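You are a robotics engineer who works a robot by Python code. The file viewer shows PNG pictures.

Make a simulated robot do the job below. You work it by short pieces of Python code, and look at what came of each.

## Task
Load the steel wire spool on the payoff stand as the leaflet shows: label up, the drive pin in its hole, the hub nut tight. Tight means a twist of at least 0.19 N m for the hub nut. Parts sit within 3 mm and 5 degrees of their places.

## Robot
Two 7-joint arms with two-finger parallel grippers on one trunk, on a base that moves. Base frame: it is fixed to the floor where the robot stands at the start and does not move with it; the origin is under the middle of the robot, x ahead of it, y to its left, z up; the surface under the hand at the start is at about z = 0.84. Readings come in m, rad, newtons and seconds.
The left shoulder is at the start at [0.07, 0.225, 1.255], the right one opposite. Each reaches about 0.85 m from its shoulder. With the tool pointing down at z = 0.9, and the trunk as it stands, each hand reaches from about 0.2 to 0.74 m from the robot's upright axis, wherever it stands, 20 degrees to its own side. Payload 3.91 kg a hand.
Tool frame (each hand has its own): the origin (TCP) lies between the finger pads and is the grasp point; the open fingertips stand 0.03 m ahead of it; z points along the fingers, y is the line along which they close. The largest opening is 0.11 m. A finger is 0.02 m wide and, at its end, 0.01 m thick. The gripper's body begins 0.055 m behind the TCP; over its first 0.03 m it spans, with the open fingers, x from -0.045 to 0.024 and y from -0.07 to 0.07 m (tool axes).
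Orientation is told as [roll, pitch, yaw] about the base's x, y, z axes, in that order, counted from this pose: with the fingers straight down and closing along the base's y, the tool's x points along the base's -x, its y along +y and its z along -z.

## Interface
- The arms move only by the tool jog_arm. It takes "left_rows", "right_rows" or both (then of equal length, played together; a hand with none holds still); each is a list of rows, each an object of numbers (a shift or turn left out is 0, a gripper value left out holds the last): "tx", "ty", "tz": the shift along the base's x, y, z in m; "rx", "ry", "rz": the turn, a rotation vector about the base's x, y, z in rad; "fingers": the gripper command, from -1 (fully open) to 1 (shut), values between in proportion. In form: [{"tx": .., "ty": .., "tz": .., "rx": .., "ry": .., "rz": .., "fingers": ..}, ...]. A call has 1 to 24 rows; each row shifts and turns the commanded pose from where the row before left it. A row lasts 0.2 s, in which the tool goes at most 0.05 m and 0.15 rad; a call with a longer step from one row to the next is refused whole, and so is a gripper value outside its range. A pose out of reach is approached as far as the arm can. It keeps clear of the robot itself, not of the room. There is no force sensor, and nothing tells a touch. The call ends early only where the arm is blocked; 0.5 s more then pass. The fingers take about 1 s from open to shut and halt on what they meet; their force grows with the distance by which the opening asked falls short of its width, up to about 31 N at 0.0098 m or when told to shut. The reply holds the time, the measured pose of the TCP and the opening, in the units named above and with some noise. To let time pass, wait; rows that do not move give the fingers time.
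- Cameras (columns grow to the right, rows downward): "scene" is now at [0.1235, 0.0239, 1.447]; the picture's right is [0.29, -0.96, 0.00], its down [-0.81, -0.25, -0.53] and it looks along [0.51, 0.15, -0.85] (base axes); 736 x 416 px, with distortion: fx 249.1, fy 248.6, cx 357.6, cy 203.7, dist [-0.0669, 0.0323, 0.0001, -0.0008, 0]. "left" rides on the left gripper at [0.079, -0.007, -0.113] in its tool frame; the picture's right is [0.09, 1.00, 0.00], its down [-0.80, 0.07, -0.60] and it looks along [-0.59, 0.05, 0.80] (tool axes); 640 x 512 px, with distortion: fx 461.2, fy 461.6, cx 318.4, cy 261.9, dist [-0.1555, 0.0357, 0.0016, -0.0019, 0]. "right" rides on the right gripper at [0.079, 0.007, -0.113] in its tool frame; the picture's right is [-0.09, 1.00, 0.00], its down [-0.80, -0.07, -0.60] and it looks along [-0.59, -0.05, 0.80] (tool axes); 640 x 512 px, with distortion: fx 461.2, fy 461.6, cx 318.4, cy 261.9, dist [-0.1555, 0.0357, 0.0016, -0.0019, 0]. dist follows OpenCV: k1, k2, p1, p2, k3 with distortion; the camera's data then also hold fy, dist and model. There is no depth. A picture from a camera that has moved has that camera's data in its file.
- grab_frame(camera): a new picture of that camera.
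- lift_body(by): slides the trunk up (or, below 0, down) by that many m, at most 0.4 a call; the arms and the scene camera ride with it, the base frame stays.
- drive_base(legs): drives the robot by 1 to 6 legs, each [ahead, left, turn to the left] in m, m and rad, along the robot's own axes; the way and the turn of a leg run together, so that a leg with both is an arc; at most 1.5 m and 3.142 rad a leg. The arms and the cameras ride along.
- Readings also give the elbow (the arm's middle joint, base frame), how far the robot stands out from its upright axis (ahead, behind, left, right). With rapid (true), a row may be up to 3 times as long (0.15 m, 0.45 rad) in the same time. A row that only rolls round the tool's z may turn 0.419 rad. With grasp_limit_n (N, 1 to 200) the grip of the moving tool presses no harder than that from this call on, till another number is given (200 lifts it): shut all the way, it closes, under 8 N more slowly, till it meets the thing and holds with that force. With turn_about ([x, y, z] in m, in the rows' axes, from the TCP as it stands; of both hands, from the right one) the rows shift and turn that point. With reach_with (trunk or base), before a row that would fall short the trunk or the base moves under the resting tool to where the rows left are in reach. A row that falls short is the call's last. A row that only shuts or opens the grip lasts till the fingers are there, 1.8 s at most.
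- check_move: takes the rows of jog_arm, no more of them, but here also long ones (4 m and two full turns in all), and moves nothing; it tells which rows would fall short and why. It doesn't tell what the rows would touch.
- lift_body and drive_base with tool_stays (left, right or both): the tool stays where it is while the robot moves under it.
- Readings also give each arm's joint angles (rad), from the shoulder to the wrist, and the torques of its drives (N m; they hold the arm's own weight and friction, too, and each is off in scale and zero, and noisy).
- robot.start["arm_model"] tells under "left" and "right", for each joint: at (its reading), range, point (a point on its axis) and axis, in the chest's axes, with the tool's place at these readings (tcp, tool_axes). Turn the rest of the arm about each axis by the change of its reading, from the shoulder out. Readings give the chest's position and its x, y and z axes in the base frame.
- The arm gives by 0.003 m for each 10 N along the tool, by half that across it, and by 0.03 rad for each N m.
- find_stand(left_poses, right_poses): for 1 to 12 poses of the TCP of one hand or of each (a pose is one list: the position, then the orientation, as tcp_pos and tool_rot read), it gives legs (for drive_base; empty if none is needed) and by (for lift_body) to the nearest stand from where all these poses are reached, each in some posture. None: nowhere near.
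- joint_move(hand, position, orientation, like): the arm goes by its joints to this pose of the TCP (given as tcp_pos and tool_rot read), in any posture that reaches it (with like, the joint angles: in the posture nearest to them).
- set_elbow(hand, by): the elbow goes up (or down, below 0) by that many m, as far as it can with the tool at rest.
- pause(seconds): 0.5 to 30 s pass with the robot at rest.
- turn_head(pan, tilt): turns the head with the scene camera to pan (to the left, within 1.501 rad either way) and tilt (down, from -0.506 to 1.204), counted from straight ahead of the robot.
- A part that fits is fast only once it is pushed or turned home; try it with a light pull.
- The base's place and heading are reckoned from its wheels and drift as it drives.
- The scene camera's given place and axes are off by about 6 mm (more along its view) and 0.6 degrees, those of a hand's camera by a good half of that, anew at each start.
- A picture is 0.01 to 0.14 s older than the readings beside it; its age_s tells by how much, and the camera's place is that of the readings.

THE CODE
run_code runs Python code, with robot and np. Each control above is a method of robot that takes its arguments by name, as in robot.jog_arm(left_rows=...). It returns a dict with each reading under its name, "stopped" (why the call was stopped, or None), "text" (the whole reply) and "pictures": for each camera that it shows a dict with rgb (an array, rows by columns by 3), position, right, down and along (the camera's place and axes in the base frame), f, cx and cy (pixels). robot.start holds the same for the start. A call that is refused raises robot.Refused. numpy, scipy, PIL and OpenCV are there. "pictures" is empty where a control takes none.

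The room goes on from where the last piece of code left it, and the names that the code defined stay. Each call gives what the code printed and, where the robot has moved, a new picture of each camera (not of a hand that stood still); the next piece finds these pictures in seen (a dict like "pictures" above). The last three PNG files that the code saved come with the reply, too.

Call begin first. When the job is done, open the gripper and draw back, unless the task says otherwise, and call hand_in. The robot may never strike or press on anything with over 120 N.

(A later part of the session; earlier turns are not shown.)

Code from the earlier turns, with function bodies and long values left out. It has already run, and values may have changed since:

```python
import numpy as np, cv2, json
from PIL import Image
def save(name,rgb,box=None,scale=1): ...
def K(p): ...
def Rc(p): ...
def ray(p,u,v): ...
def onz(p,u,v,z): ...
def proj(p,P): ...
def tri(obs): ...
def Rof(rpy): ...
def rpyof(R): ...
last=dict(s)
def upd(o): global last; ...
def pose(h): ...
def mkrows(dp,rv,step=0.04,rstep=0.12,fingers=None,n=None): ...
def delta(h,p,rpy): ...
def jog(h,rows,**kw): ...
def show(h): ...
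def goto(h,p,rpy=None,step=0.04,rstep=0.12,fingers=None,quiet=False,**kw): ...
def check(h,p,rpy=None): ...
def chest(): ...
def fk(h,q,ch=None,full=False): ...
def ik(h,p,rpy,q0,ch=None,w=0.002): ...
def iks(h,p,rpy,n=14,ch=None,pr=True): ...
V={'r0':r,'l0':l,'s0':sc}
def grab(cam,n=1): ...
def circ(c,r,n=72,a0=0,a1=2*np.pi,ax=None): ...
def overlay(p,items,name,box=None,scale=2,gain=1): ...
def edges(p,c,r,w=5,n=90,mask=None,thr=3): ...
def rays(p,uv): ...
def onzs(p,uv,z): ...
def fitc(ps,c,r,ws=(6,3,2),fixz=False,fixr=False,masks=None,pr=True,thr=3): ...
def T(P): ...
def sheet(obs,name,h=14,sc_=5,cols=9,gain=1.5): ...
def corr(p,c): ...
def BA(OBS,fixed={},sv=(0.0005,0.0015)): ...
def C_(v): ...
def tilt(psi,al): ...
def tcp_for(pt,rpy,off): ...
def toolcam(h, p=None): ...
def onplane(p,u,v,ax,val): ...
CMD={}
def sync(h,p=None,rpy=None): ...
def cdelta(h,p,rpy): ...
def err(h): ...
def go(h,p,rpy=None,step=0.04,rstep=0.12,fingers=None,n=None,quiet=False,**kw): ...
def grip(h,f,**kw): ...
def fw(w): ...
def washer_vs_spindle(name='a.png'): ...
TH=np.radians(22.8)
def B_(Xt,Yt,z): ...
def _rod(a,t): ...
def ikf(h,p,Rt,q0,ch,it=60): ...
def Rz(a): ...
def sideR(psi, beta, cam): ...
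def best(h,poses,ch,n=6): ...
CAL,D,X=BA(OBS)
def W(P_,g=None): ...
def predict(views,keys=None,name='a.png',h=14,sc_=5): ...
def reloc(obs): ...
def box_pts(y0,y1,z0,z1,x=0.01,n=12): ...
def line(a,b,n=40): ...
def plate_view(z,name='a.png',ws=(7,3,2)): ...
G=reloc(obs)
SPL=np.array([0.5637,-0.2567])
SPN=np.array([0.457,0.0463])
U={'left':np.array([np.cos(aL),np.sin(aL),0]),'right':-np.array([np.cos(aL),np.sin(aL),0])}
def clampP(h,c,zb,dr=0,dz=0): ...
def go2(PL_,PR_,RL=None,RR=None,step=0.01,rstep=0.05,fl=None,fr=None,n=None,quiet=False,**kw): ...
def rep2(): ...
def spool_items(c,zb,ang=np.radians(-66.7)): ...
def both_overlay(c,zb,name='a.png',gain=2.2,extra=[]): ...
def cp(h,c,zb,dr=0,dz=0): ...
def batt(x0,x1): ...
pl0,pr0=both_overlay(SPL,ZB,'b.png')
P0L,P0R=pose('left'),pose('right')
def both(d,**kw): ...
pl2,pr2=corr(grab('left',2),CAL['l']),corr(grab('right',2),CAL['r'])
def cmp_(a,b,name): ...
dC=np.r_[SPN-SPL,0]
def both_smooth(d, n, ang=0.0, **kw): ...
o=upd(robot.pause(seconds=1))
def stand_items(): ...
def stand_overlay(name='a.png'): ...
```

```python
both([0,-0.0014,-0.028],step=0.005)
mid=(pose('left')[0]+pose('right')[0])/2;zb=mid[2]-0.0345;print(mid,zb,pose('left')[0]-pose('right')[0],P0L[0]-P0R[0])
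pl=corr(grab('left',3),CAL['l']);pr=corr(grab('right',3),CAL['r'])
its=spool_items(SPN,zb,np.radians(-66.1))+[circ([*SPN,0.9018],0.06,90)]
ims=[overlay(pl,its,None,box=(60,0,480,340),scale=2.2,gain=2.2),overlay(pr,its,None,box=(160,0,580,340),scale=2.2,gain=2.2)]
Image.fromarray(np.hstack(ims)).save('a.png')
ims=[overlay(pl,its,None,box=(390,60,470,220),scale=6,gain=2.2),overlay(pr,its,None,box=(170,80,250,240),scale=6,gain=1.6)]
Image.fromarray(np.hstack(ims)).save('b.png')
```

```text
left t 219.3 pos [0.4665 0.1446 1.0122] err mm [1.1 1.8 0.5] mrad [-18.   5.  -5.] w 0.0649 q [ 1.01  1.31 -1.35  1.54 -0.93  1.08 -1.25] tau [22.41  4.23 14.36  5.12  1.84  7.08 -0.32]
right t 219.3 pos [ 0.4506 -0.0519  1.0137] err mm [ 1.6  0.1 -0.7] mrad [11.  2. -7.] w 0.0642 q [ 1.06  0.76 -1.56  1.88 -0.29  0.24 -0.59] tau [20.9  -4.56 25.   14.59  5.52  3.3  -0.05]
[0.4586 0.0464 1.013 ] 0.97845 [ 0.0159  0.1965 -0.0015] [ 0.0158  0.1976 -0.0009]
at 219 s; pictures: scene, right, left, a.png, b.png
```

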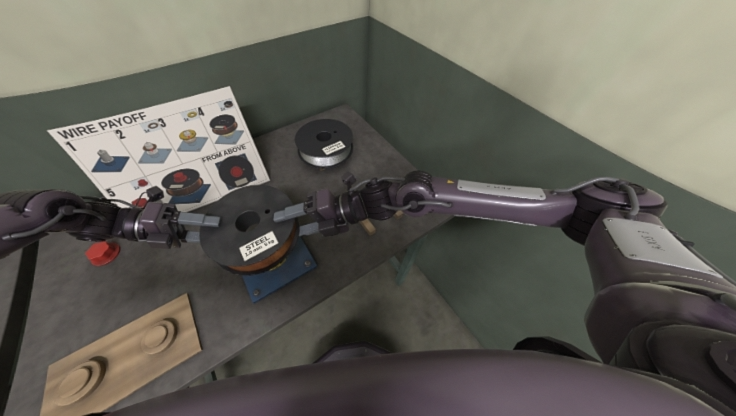

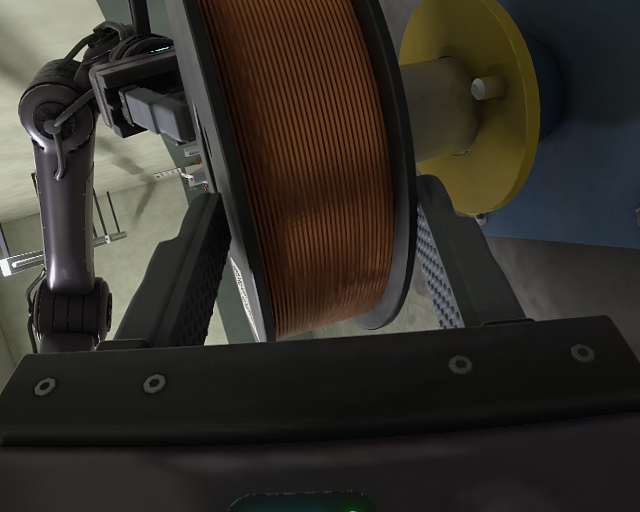

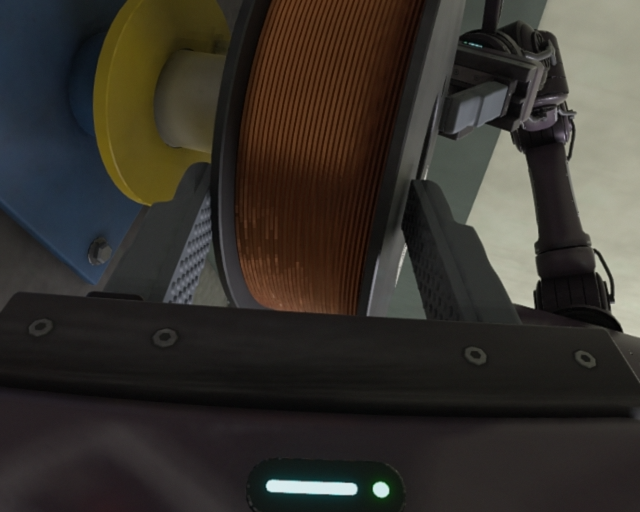

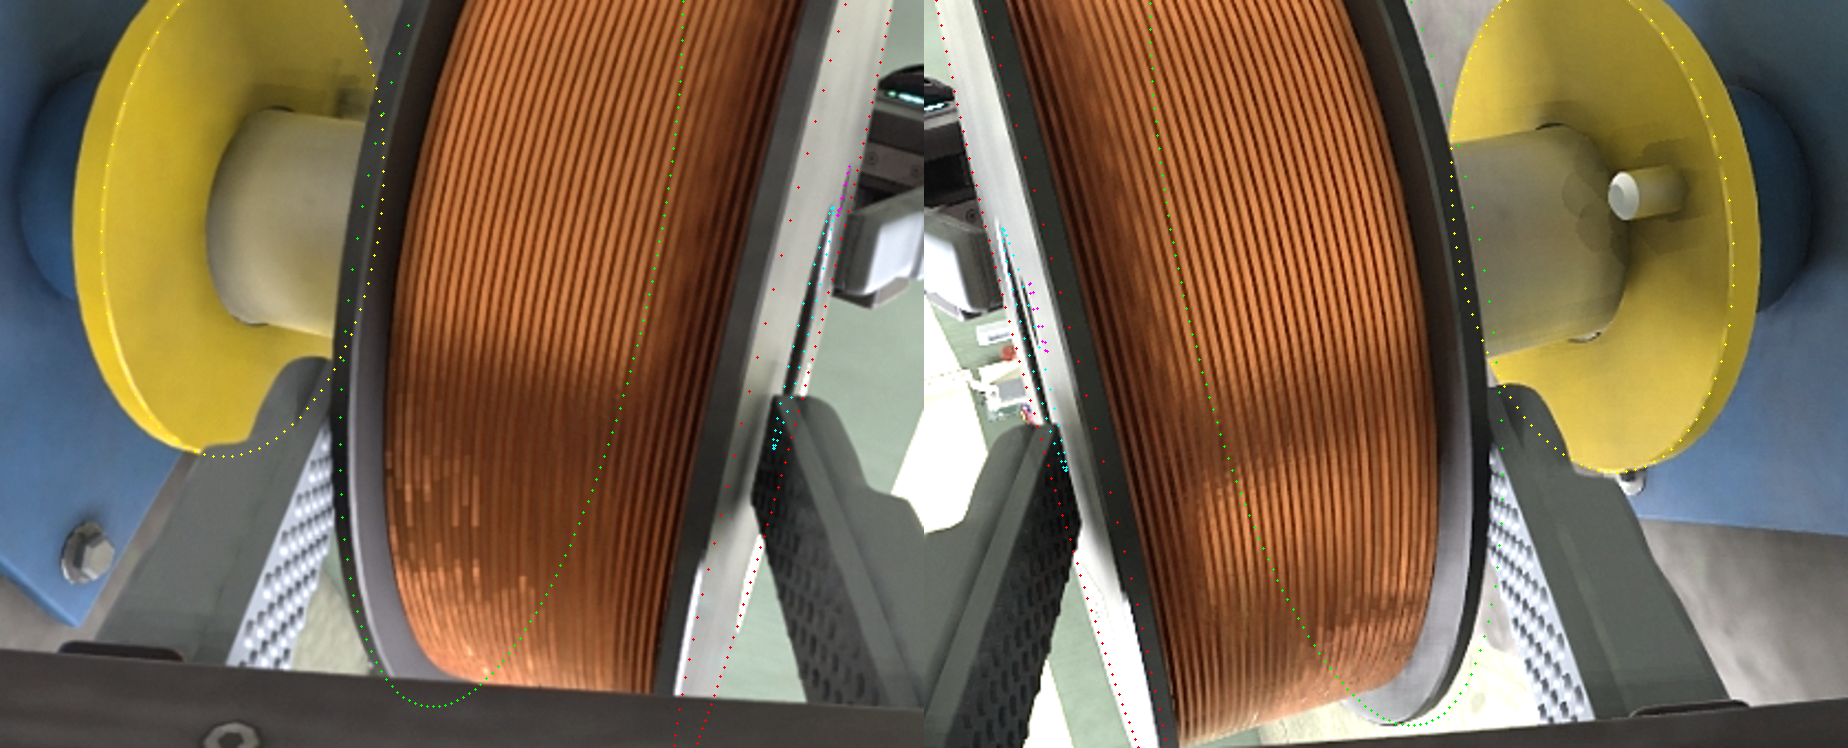

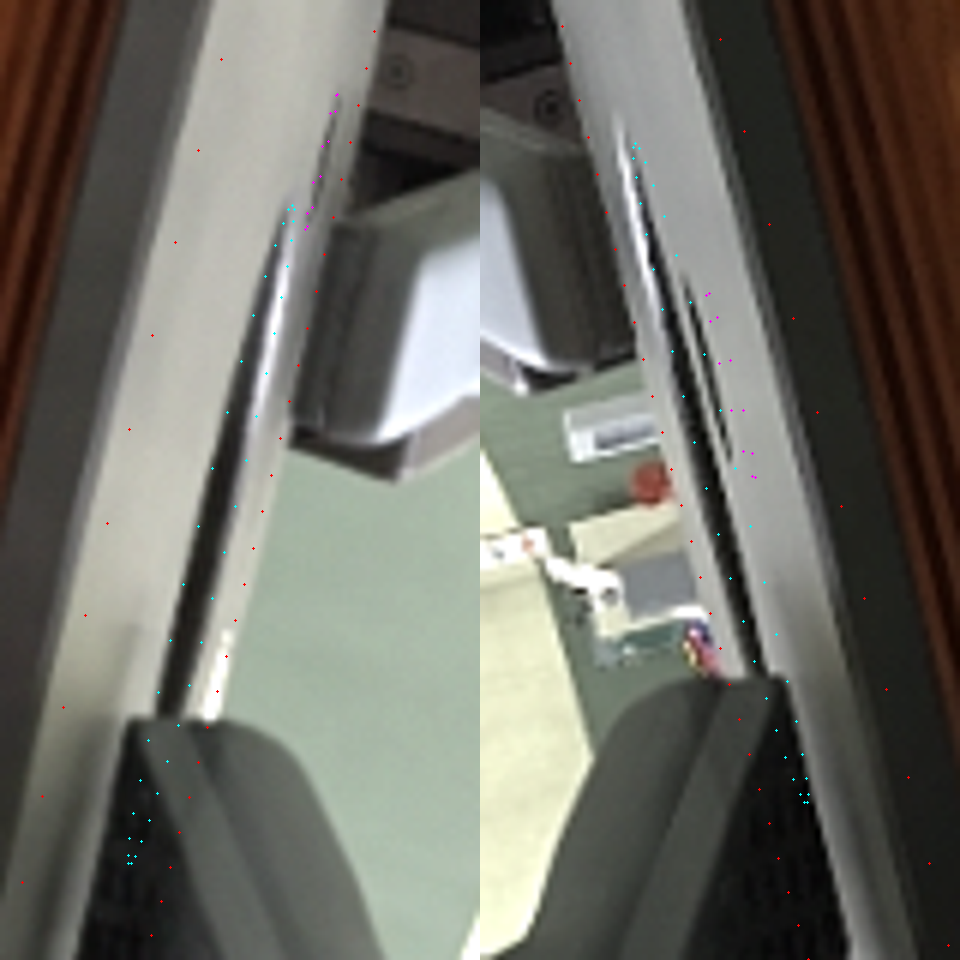

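```python
go2(CMD['left'][0]+[-0.001,0,-0.009],CMD['right'][0]+[-0.001,0,-0.011],n=3)
def mid_(): return (pose('left')[0]+pose('right')[0])/2
def Fz():
    out=[]
    for h in U:
        P_,RR,pts,axs=fk(h,last[h+'_joint angles'],None,True);J=np.vstack([np.cross(axs,P_-pts).T,axs.T]);out.append(J)
    return out
def descend(n,dz,tol=0.004):
    for i in range(n):
        both([0,0,-dz],n=max(1,int(round(dz/0.002))),quiet=True)
        eL,eR=err('left')[0],err('right')[0]
        print('t',last['t'],'mid',mid_(),'zb %.4f'%(mid_()[2]-0.0345),'ez',np.round([eL[2]*1000,eR[2]*1000],1),'tauL',np.round(last['left_joint torques'],1)[[0,2,3,4,5]],'tauR',np.round(last['right_joint torques'],1)[[0,2,3,4,5]],last['left_width'],last['right_width'])
        if max(eL[2],eR[2])>tol: print('contact?');break
descend(5,0.006)
```

```text
left t 220.4 pos [0.4663 0.1458 1.0012] err mm [ 1.9  3.  -1.5] mrad [-16.   3.  -8.] w 0.0649 q [ 1.    1.3  -1.37  1.52 -0.92  1.08 -1.27] tau [22.44  4.28 14.58  5.26  1.9   6.92 -0.25]
right t 220.4 pos [ 0.4495 -0.0513  1.0028] err mm [ 1.5  0.7 -0.6] mrad [ 11.   0. -10.] w 0.0642 q [ 1.04  0.75 -1.57  1.86 -0.28  0.24 -0.62] tau [20.07 -4.61 23.87 14.87  5.16  3.48 -0.06]
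t 221.3 mid [0.4558 0.0476 0.9965] zb 0.9620 ez [-0.1 -1. ] tauL [22.  14.5  5.7  1.8  7.2] tauR [20.8 24.  14.5  5.2  3.3] 0.0649 0.0642
t 222.2 mid [0.4567 0.0476 0.9903] zb 0.9558 ez [-1.7  0.2] tauL [22.  14.6  5.4  1.8  7.4] tauR [20.5 24.  14.9  5.1  3.5] 0.0649 0.0642
t 223.2 mid [0.4569 0.0464 0.9869] zb 0.9524 ez [1.5 2.1] tauL [19.9 13.1  5.2  1.4  6.4] tauR [19.1 21.9 13.9  4.6  3.1] 0.0648 0.0642
t 224.3 mid [0.4574 0.046  0.978 ] zb 0.9435 ez [-0.2 -2. ] tauL [21.4 14.   5.4  1.4  7.2] tauR [19.  22.5 15.5  4.7  3.5] 0.0648 0.0641
t 225.2 mid [0.4572 0.0456 0.9713] zb 0.9368 ez [-1.4 -2.1] tauL [22.3 13.5  4.1  1.2  7. ] tauR [19.  22.5 15.4  4.7  3.4] 0.0648 0.0641
at 225 s; pictures: scene, right, left
```

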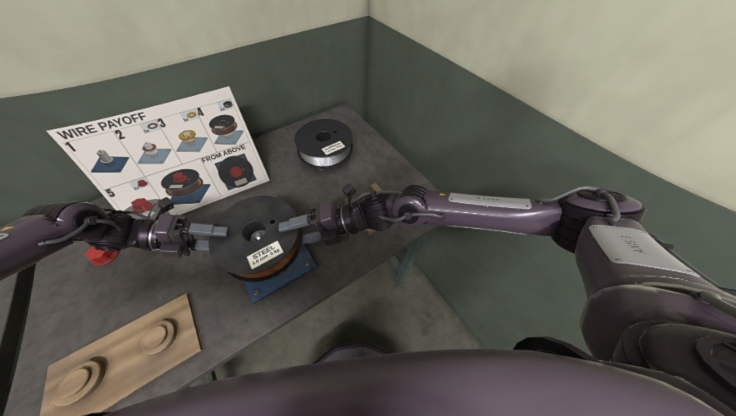

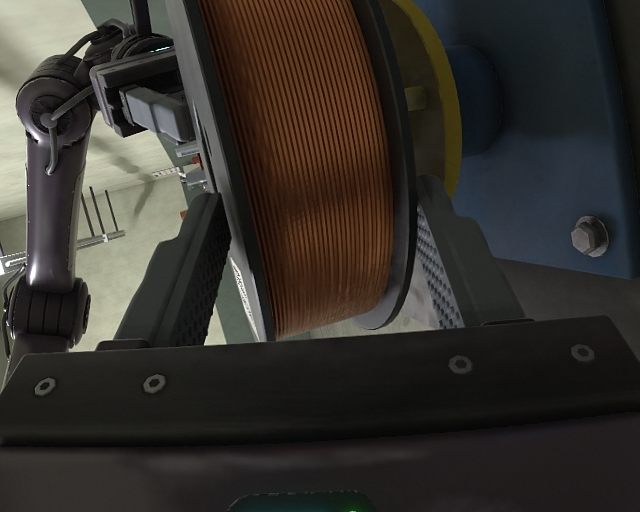

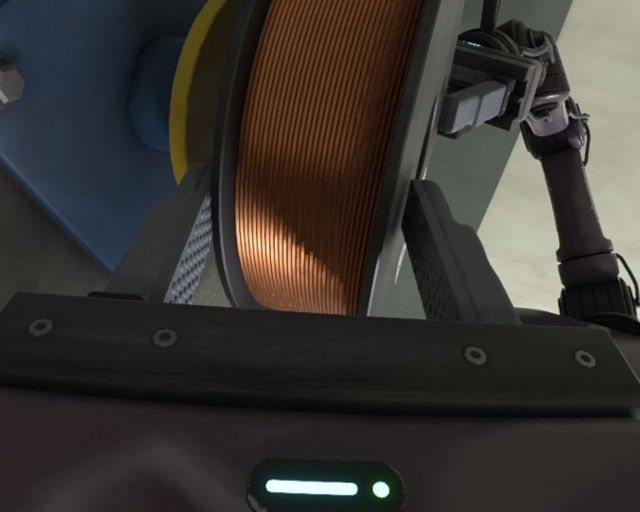

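```python
descend(3,0.006)
print(pose('left')[0]-pose('right')[0])
descend(4,0.004)
```

```text
t 226.1 mid [0.4572 0.0455 0.9667] zb 0.9323 ez [-0.7  0.1] tauL [21.2 12.9  3.9  1.1  6.5] tauR [19.5 22.2 16.5  4.5  3.7] 0.0647 0.0641
t 227.0 mid [0.4572 0.0461 0.9613] zb 0.9268 ez [0.2 0.4] tauL [20.1 12.5  4.5  0.9  6.5] tauR [18.5 21.7 15.3  4.6  3.2] 0.0647 0.0641
t 227.9 mid [0.4569 0.0465 0.9542] zb 0.9197 ez [-0.4 -1.3] tauL [20.4 12.1  4.9  0.7  7. ] tauR [19.1 21.8 16.1  4.5  3.4] 0.0647 0.0642
[0.014  0.1979 0.0002]
t 228.6 mid [0.4563 0.0465 0.9497] zb 0.9153 ez [-1.3 -1.3] tauL [21.  12.9  4.7  1.   6.3] tauR [19.1 22.8 15.8  4.8  3.5] 0.0647 0.0642
t 229.3 mid [0.4575 0.0458 0.9465] zb 0.9120 ez [-0.6 -0.6] tauL [21.2 12.2  3.8  0.8  6.4] tauR [19.1 22.4 15.7  4.7  3.6] 0.0646 0.0642
t 230.0 mid [0.4571 0.0462 0.9427] zb 0.9083 ez [-0.6  0. ] tauL [20.5 11.7  3.8  0.6  6. ] tauR [19.9 22.3 16.6  4.4  4. ] 0.0646 0.0642
t 230.7 mid [0.4565 0.0463 0.9378] zb 0.9033 ez [-1.4 -1.2] tauL [21.5 12.2  3.8  0.8  6.3] tauR [18.8 22.6 16.4  4.6  4.1] 0.0646 0.0642
at 231 s; pictures: scene, right, left
```

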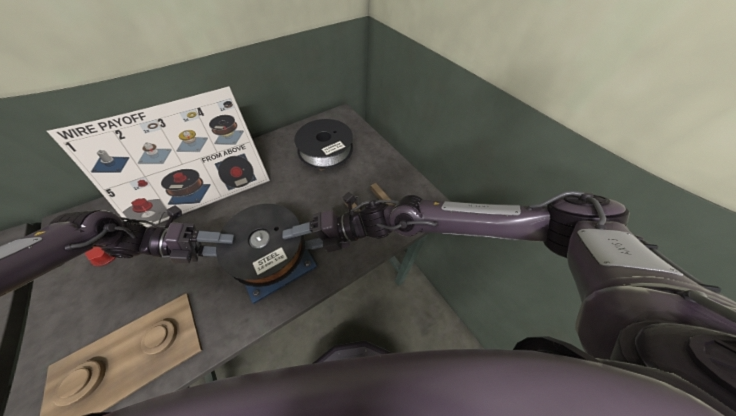

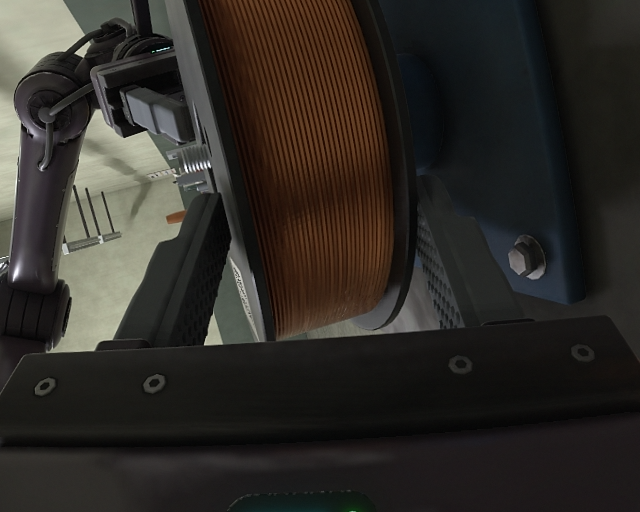

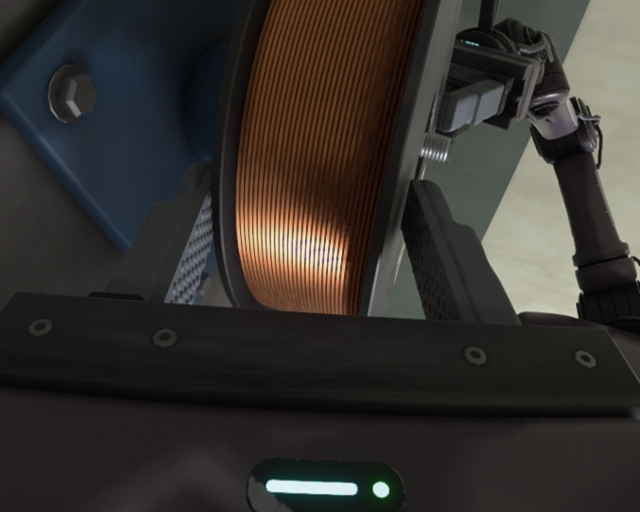

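```python
for i in range(7):
    descend(1,0.002,tol=0.02)
    if last['left_joint torques'][5]<2.6 and last['right_joint torques'][4]<2.3: break
o=upd(robot.pause(seconds=1));rep2()
```

```text
t 231.2 mid [0.4576 0.0452 0.9381] zb 0.9036 ez [1.4 0.6] tauL [20.7 11.4  3.8  0.6  5.8] tauR [18.8 21.4 15.6  4.4  3.9] 0.0645 0.0642
t 231.7 mid [0.4576 0.0452 0.9381] zb 0.9036 ez [3.4 2.6] tauL [17.8  9.4  2.6  0.5  4.1] tauR [17.9 19.4 15.   3.5  3.3] 0.0645 0.0642
t 232.1 mid [0.4575 0.0452 0.9381] zb 0.9036 ez [5.4 4.6] tauL [15.3  7.9  3.1  0.3  3.3] tauR [16.1 17.6 13.5  3.2  3. ] 0.0646 0.0642
t 232.6 mid [0.4575 0.0452 0.9379] zb 0.9034 ez [7.3 6.5] tauL [13.9  6.1  2.4  0.   2.1] tauR [15.  14.9 11.8  2.4  2.3] 0.0646 0.0642
t 233.0 mid [0.4575 0.0452 0.9379] zb 0.9034 ez [9.3 8.5] tauL [11.2  4.3  1.7  0.1  0.6] tauR [13.  13.4 10.8  2.2  1.9] 0.0646 0.0642
left t 234.0 pos [0.4655 0.1436 0.938 ] err mm [1.1 0.8 9.3] mrad [-23.   2.  -1.] w 0.0646 q [ 0.95  1.16 -1.46  1.33 -0.88  1.12 -1.39] tau [10.12  5.58  4.15  1.78 -0.02  0.04 -0.37]
right t 234.0 pos [ 0.4495 -0.0531  0.9379] err mm [ 1.5 -1.1  8.5] mrad [15. -5. -6.] w 0.0642 q [ 0.96  0.67 -1.63  1.68 -0.2   0.31 -0.73] tau [13.84 -4.21 13.63 10.92  2.12  1.8  -0.15]
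at 234 s; pictures: scene
```

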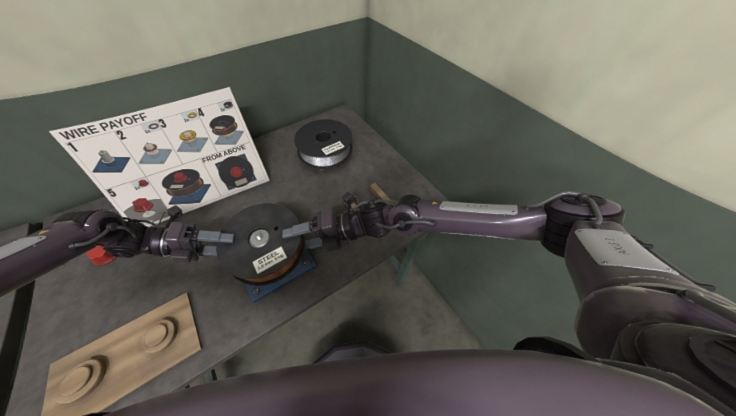

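```python
both([0,0,0.003],n=2,fl=fw(0.095),fr=fw(0.095))
o=upd(robot.pause(seconds=1.5));rep2()
both([0,0,0.004],n=1)
go2(CMD['left'][0]+U['left']*0.045,CMD['right'][0]+U['right']*0.045,step=0.008)
```

```text
left t 236.0 pos [0.4636 0.1415 0.9321] err mm [-0.8 -1.3  0.4] mrad [-2. -1. -1.] w 0.0956 q [ 0.94  1.16 -1.45  1.34 -0.88  1.08 -1.38] tau [12.58  5.37  5.44  1.29  0.33  1.36 -0.35]
right t 236.0 pos [ 0.4493 -0.0552  0.9283] err mm [ 1.3 -3.2 -4.1] mrad [-3. -1. -7.] w 0.0949 q [ 0.96  0.66 -1.64  1.67 -0.21  0.31 -0.73] tau [11.95 -0.08 10.89  6.24  1.42  0.58  0.  ]
left t 237.5 pos [0.4634 0.1419 0.9324] err mm [-1.  -0.9  0.7] mrad [-2. -1. -1.] w 0.0956 q [ 0.94  1.16 -1.45  1.34 -0.88  1.08 -1.38] tau [12.32  5.36  5.43  1.42  0.28  1.29 -0.32]
right t 237.5 pos [ 0.4489 -0.0548  0.9287] err mm [ 0.9 -2.8 -3.7] mrad [-3. -1. -7.] w 0.0949 q [ 0.96  0.66 -1.64  1.67 -0.21  0.31 -0.73] tau [12.27  0.29 11.04  6.16  1.33  0.56  0.05]
left t 238.1 pos [0.4636 0.1428 0.9349] err mm [-0.8 -0.  -0.8] mrad [-2. -2. -1.] w 0.0956 q [ 0.94  1.16 -1.44  1.35 -0.88  1.08 -1.37] tau [12.52  5.13  5.43  1.3   0.24  1.31 -0.31]
right t 238.1 pos [ 0.4479 -0.0528  0.933 ] err mm [-0.1 -0.8 -3.4] mrad [-3. -1. -7.] w 0.0949 q [ 0.96  0.66 -1.63  1.68 -0.21  0.3  -0.72] tau [12.71  0.25 11.09  6.01  1.32  0.48  0.01]
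left t 239.7 pos [0.468  0.1882 0.9358] err mm [-0.3  0.6  0.1] mrad [-2. -1. -1.] w 0.0956 q [ 1.1   1.15 -1.62  1.2  -1.01  1.21 -1.53] tau [12.87  4.67  5.06  0.53  0.    1.22 -0.33]
right t 239.7 pos [ 0.4449 -0.0985  0.9353] err mm [ 0.8 -1.7 -1.1] mrad [-3. -1. -7.] w 0.0949 q [ 0.98  0.8  -1.63  1.75 -0.23  0.37 -0.74] tau [12.39  0.69 11.09  5.59  1.24  0.68 -0.01]
at 240 s; pictures: scene, right, left
```

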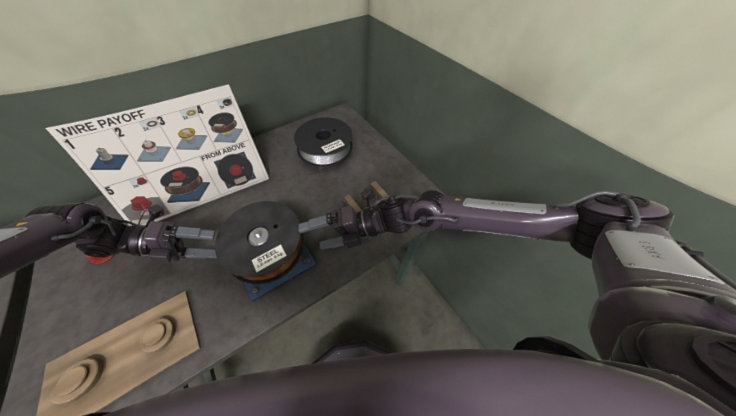

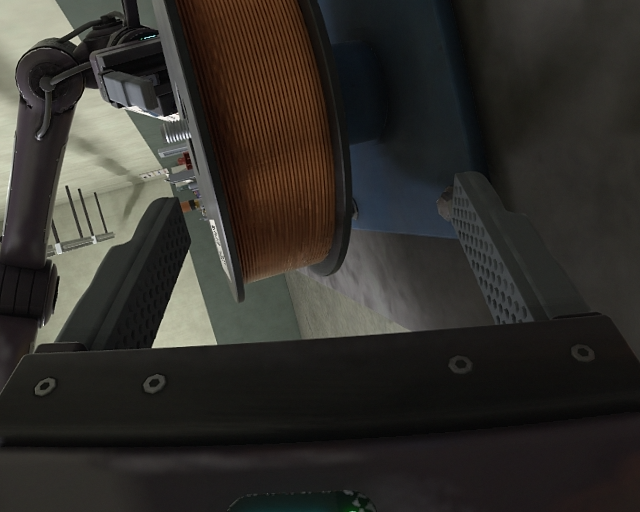

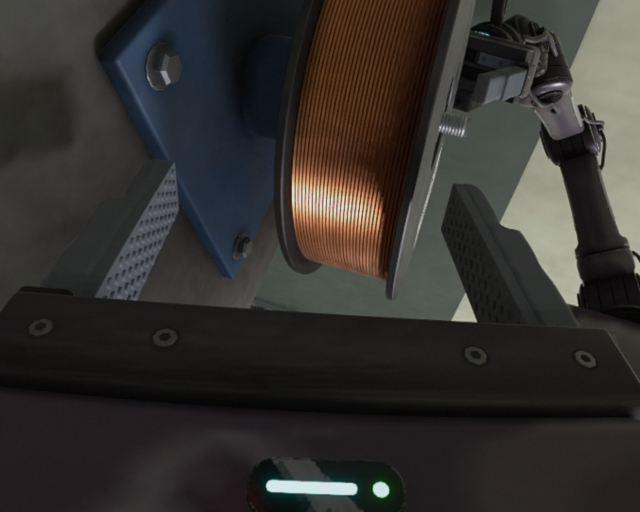

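```python
both([0,0,0.15],step=0.025,quiet=True)
NUT0=np.array([0.5503,0.5111,0.866])
go('left',[0.47,0.36,1.10],tilt(np.radians(-30),np.radians(30)),fingers=-1)
go('right',[0.468,-0.008,1.05],tilt(np.radians(90),np.radians(30)),fingers=-1)
V['r14']=grab('right',4);p=corr(V['r14'],CAL['r']);print(p['position'])
q=(255*(p['rgb']/255.)**0.6).astype(np.uint8);save('a.png',q,(200,80,460,330),4)
```

```text
left t 244.3 pos [0.4693 0.3584 1.0996] err mm [-0.7 -1.6 -0.4] mrad [-1. -1. -2.] w 0.1098 q [ 1.53  1.76 -1.38  1.8  -1.23  0.26 -1.95] tau [ 5.88  0.29  6.78 -0.71  0.89  0.42 -0.27]
right t 247.8 pos [ 0.4696 -0.0102  1.0496] err mm [ 1.6 -2.2 -0.4] mrad [-1.  3. -2.] w 0.11 q [ 1.8   0.25 -1.86  1.68 -0.78  0.27 -1.63] tau [14.7   1.35 12.36 -0.94  1.07 -0.09  0.04]
[0.4784 0.0038 1.1883]
at 248 s; pictures: scene, right, left, a.png
```

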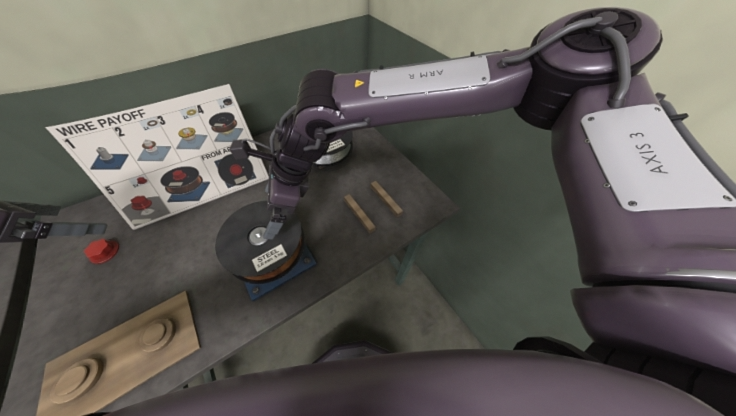

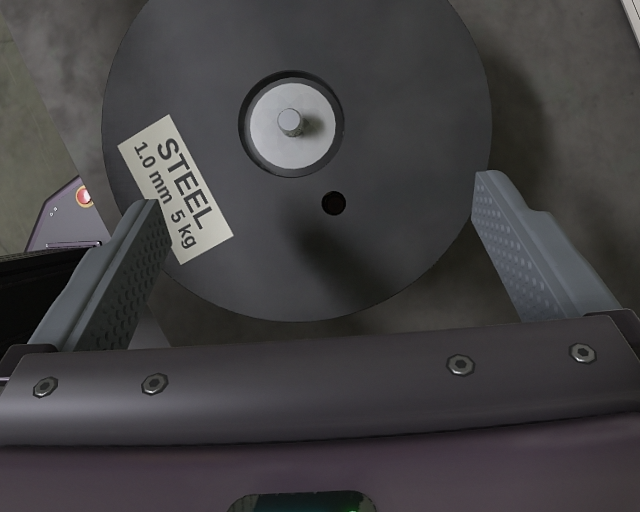

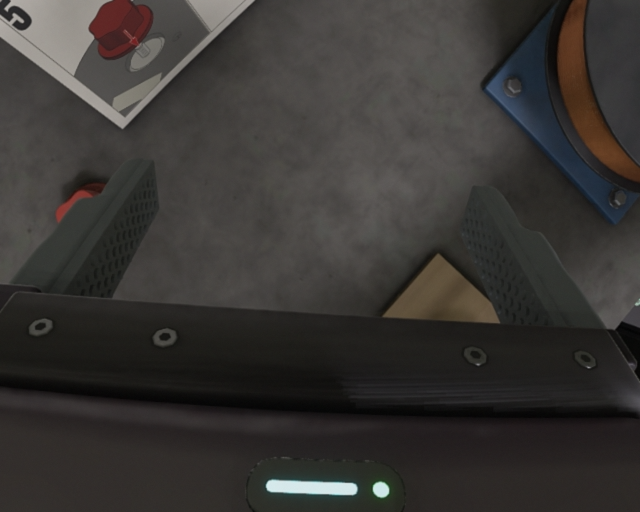

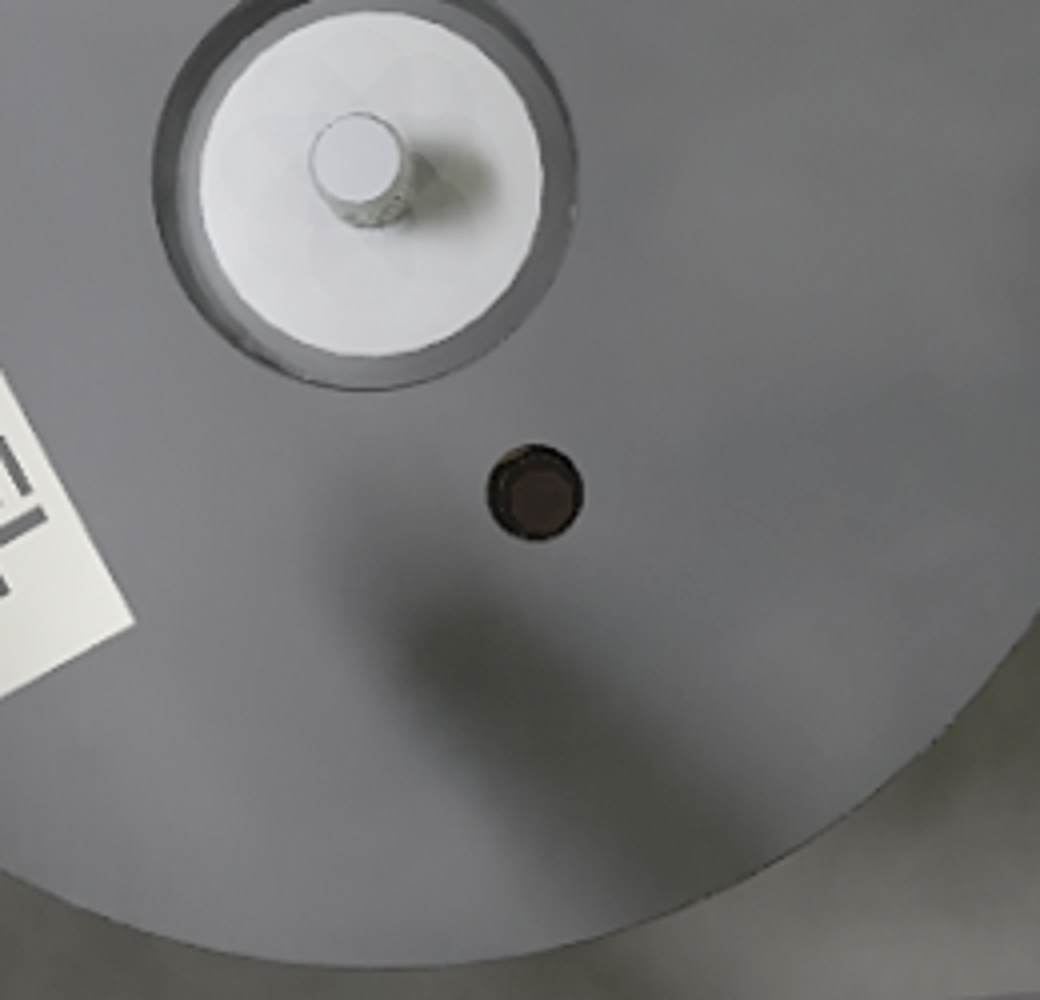

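```python
s3=fitc([p],[*SPN,0.9711],0.005,ws=(4,2),fixz=True,fixr=True);s4=fitc([p],[*SPN,0.9555],0.0214,ws=(4,2),fixr=True)
so3=fitc([p],[*SPN,0.957],0.1,ws=(5,3,2),fixr=True);sh3=fitc([p],onz(p,333.5,203,so3[2]),0.006,ws=(3,2),fixz=True);d=sh3[:2]-so3[:2];print('hole dir in table frame',np.degrees(np.arctan2(d[1],d[0])-TH-G[3]))
V['l19']=grab('left',2);pl=corr(V['l19'],CAL['l']);print('leaflet corner',onz(pl,122,128,0.84),T(onz(pl,122,128,0.84)))
go('right',[0.45,-0.25,1.12],tilt(np.radians(70),np.radians(30)),quiet=True)
go('left',[0.52,0.50,1.03],[0,0,np.pi-0.2]);V['l20']=grab('left',3);save('a.png',V['l20']['rgb'])
```

```text
fit [0.4577 0.0471 0.9711 0.005 ] n [81] med res mm 0.11
fit [0.4577 0.0467 0.9565 0.0214] n [90] med res mm 0.09
fit [0.4572 0.0478 0.9577 0.1   ] n [56] med res mm 0.15
fit [0.4751 0.0066 0.9577 0.006 ] n [90] med res mm 0.08
hole dir in table frame -89.58257971778175
leaflet corner [0.6089 0.4634 0.84  ] [0.7409 0.1912 0.84  ]
left t 251.6 pos [0.5232 0.5027 1.03  ] err mm [3.2 2.7 0. ] mrad [-6. -3. -3.] w 0.1098 q [ 1.74  1.01 -2.    0.57 -1.48  0.3  -2.18] tau [14.59 -1.53  2.67 -2.56  0.03  0.1  -0.28]
at 252 s; pictures: scene, right, left, a.png
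```

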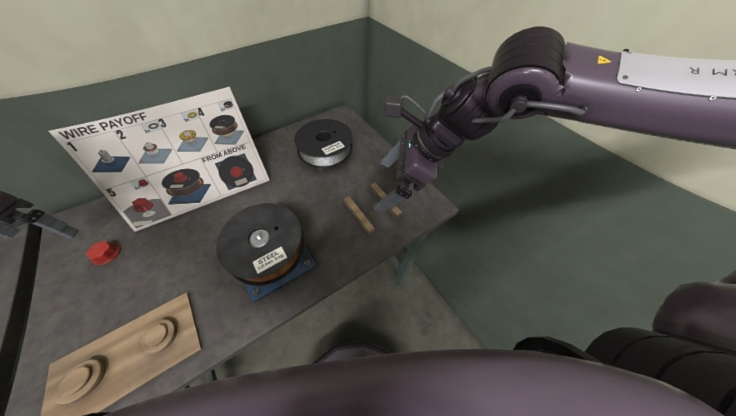

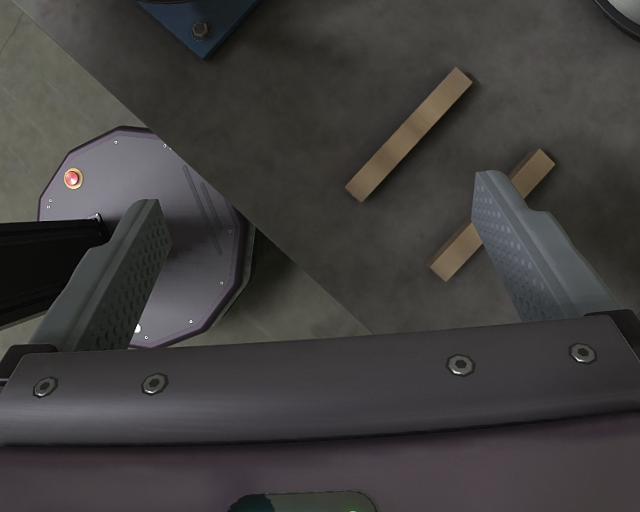

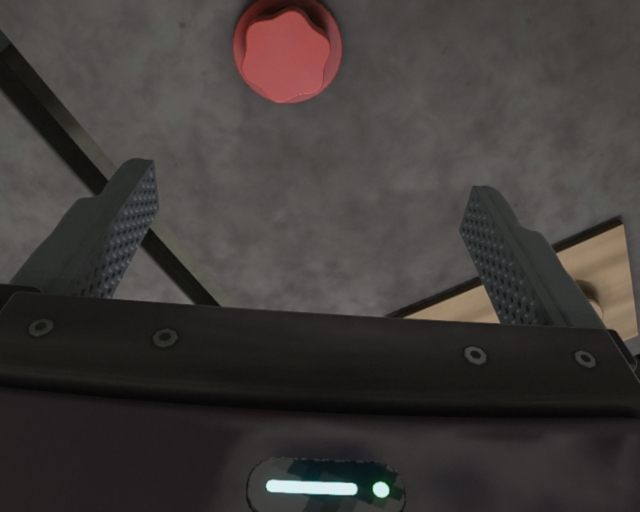

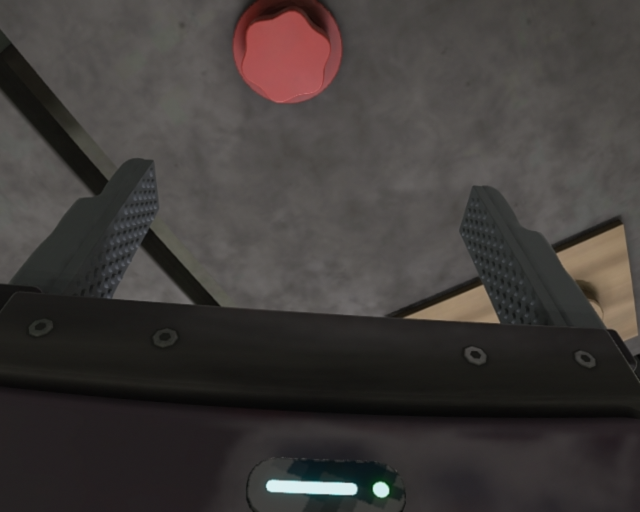

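```python
go('left',[0.44,0.30,1.08],[0,0,-2.74])
o=upd(robot.drive_base(legs=[[-0.015,0.125,0.04]]))
o=upd(robot.lift_body(by=0.04))
o=upd(robot.pause(seconds=2));print(o['robot x, y, heading'],o['chest position'],o['stands out']);sync('left');sync('right')
o=upd(robot.turn_head(pan=0.3,tilt=0.95))
go('left',[0.53,0.52,1.02],[0,0,-1.17]);V['l21']=grab('left',3)
```

```text
left t 253.3 pos [0.4591 0.3407 1.0669] err mm [ 19.1  40.7 -13.1] mrad [   2.   -2. -133.] w 0.1098 q [ 2.49  1.3  -2.54  1.69 -1.47  0.2  -0.98] tau [11.02 -7.41  6.31 -2.11 -0.11  0.13 -0.32]
[0.0001, 0.0092, -0.002] [0.0048, 0.0121, 1.3315] [0.526, 0.265, 0.58, 0.549]
left t 262.8 pos [0.5293 0.5193 1.0189] err mm [-0.7 -0.7 -1.1] mrad [-2. -1.  6.] w 0.1098 q [ 1.81  0.99 -2.2   1.08 -1.24  0.31  0.51] tau [16.63 -2.55  4.19 -3.37 -0.11  0.14 -0.33]
at 263 s; pictures: scene, right, left
```

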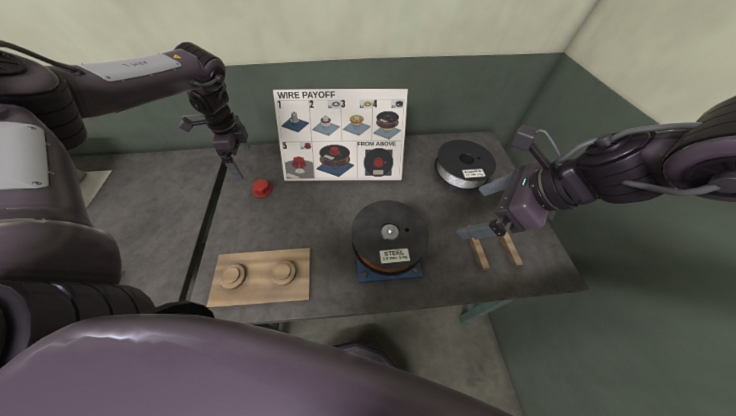

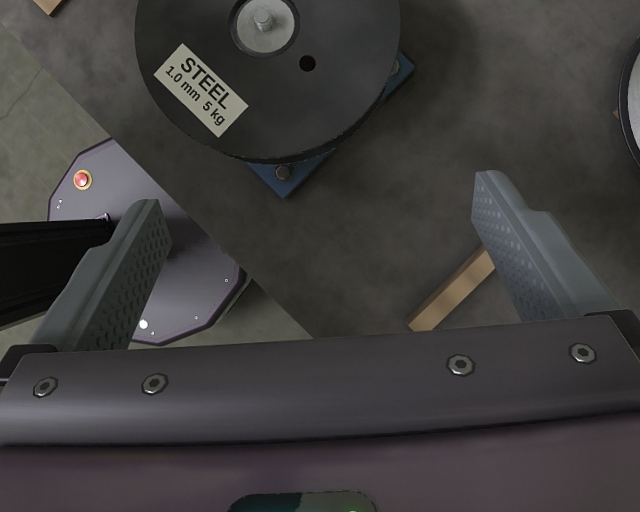

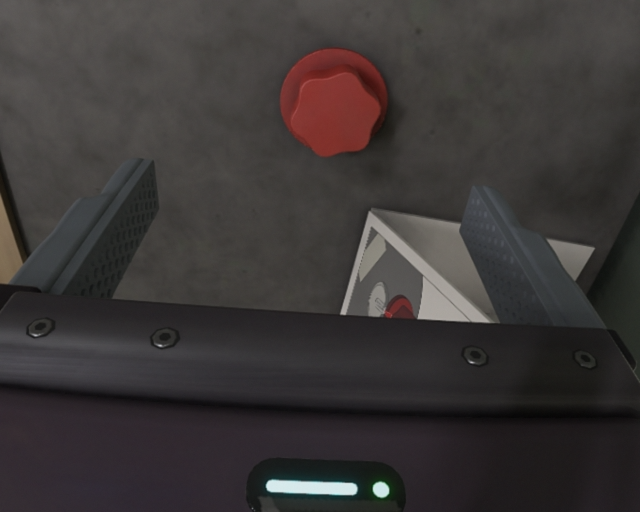

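```python
_go=go
def go(h,p,rpy=None,lim=0.012,**kw):
    o=_go(h,p,rpy,**kw);e=err(h)
    if np.linalg.norm(e[0])>lim or np.linalg.norm(e[1])>0.08:
        print(o['text'][:300]);sync(h);raise RuntimeError('fell short')
    return o
go('left',[0.53,0.49,0.985],[0,0,-0.2]);V['l22']=grab('left',3);save('b.png',V['l22']['rgb'])
go('left',[0.50,0.53,0.985],[0,0,-2.0]);V['l23']=grab('left',3)
ims=[cv2.resize(V[v]['rgb'][0:230,200:460],None,fx=2.4,fy=2.4,interpolation=cv2.INTER_CUBIC) for v in ['l21','l22','l23']]
Image.fromarray(np.hstack(ims)).save('a.png')
```

```text
left t 265.8 pos [0.5292 0.4896 0.9845] err mm [-0.8 -0.4 -0.5] mrad [4. 2. 2.] w 0.1098 q [ 1.62  1.   -1.98  1.11 -1.25  0.18  1.51] tau [16.42  0.11  4.84 -1.56 -0.03  0.02 -0.3 ]
left t 269.3 pos [0.4983 0.5307 0.985 ] err mm [-1.7  0.7  0. ] mrad [-1.  2. -5.] w 0.1098 q [ 1.76  1.08 -2.2   1.16 -1.17  0.26 -0.33] tau [15.83 -1.59  4.92 -2.75 -0.05 -0.03 -0.29]
at 269 s; pictures: scene, left, b.png, a.png
```

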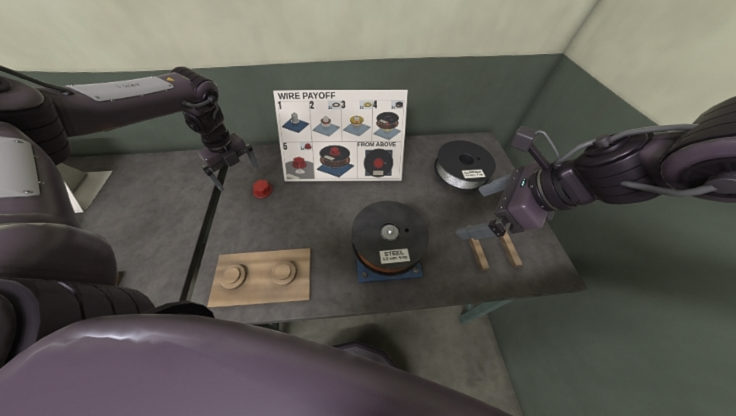

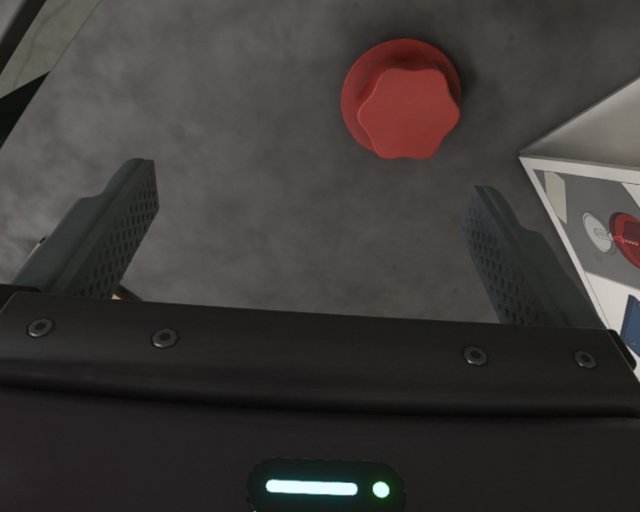

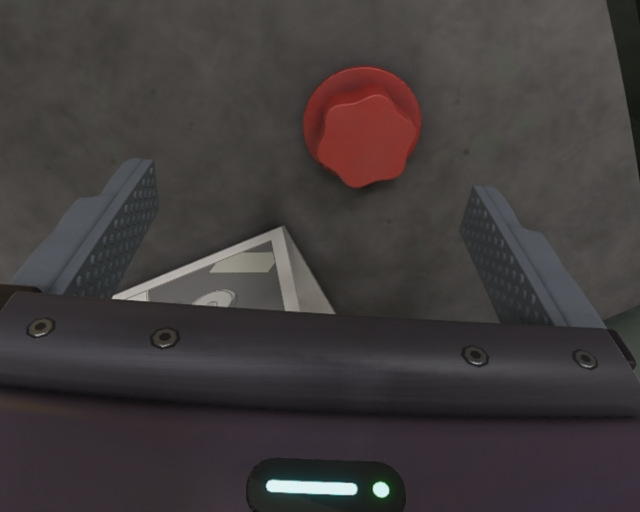

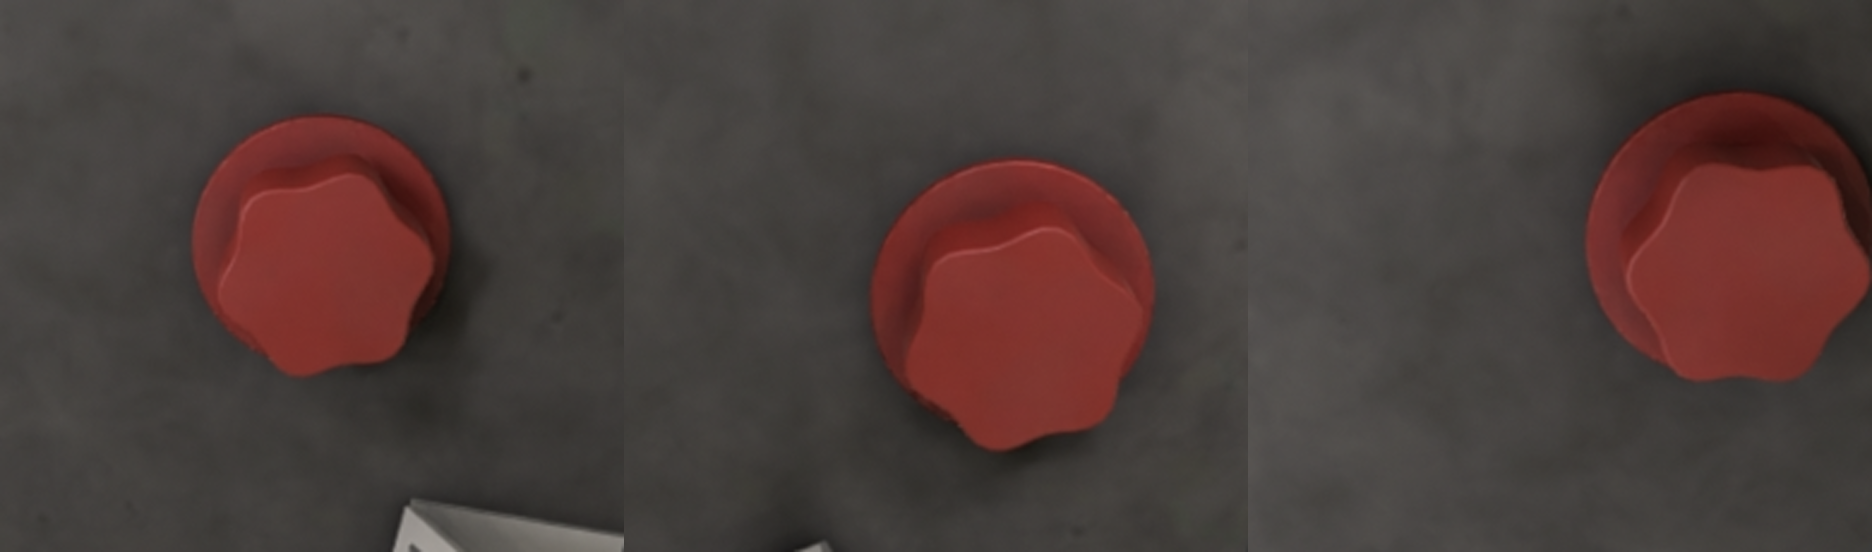

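```python
tips={'l21':[(355,173),(433,265),(395,357),(295,376),(219,297),(252,200)],'l22':[(1055-624,228),(1143-624,315),(1105-624,421),(997-624,450),(907-624,370),(937-624,262)],'l23':[(1705-1248,165),(1822-1248,168),(1872-1248,270),(1797-1248,378),(1690-1248,378),(1627-1248,275)]}
tips={v:(np.array(a)+0.5)/2.4-0.5+[200,0] for v,a in tips.items()}
PS={v:corr(V[v],CAL['l']) for v in tips}
c,res=tri([(PS[v],*tips[v].mean(0)) for v in tips]);print(c,res)
for v in tips:
    P_=onzs(PS[v],tips[v],c[2]);cc=P_.mean(0);d=P_-cc;a=np.arctan2(d[:,1],d[:,0]);print(v,cc,np.linalg.norm(d,axis=1).mean(),np.degrees(np.angle(np.exp(6j*a).mean())/6))
fl=fitc(list(PS.values()),[c[0],c[1],0.845],0.032,ws=(6,3,2))
def lobed(c,th,r0,a,n=96):
    t=np.linspace(0,2*np.pi,n,endpoint=False);r=r0+a*np.cos(6*(t-th));return np.stack([c[0]+r*np.cos(t),c[1]+r*np.sin(t),np.full(n,c[2])],1)
ims=[overlay(PS[v],[circ(fl[:3],fl[3],60)],None,box=(240,0,480,220),scale=2.5) for v in tips];Image.fromarray(np.hstack(ims)).save('a.png')
print('leaflet corner',tri([(PS['l21'],371,210),(PS['l22'],283,228),(PS['l23'],519,155)]))
```

```text
[0.5446 0.5178 0.8701] [array([1.7, 0. ]), array([-0.5, -0.2]), array([-1.3,  0.7])]
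l21 [0.544  0.5169 0.8701] 0.026606449797234883 -19.642427543666006
l22 [0.5453 0.5181 0.8701] 0.026668296975729148 -19.572919205274257
l23 [0.5453 0.5173 0.8701] 0.026300280157018113 -18.628351917612477
fit [0.544  0.5175 0.8472 0.0335] n [67, 66, 75] med res mm 0.20
leaflet corner (array([0.6048, 0.4635, 0.8488]), [array([0.5, 0. ]), array([ 0.7, -1.7]), array([1.3, 1. ])])
at 269 s; pictures: a.png
```

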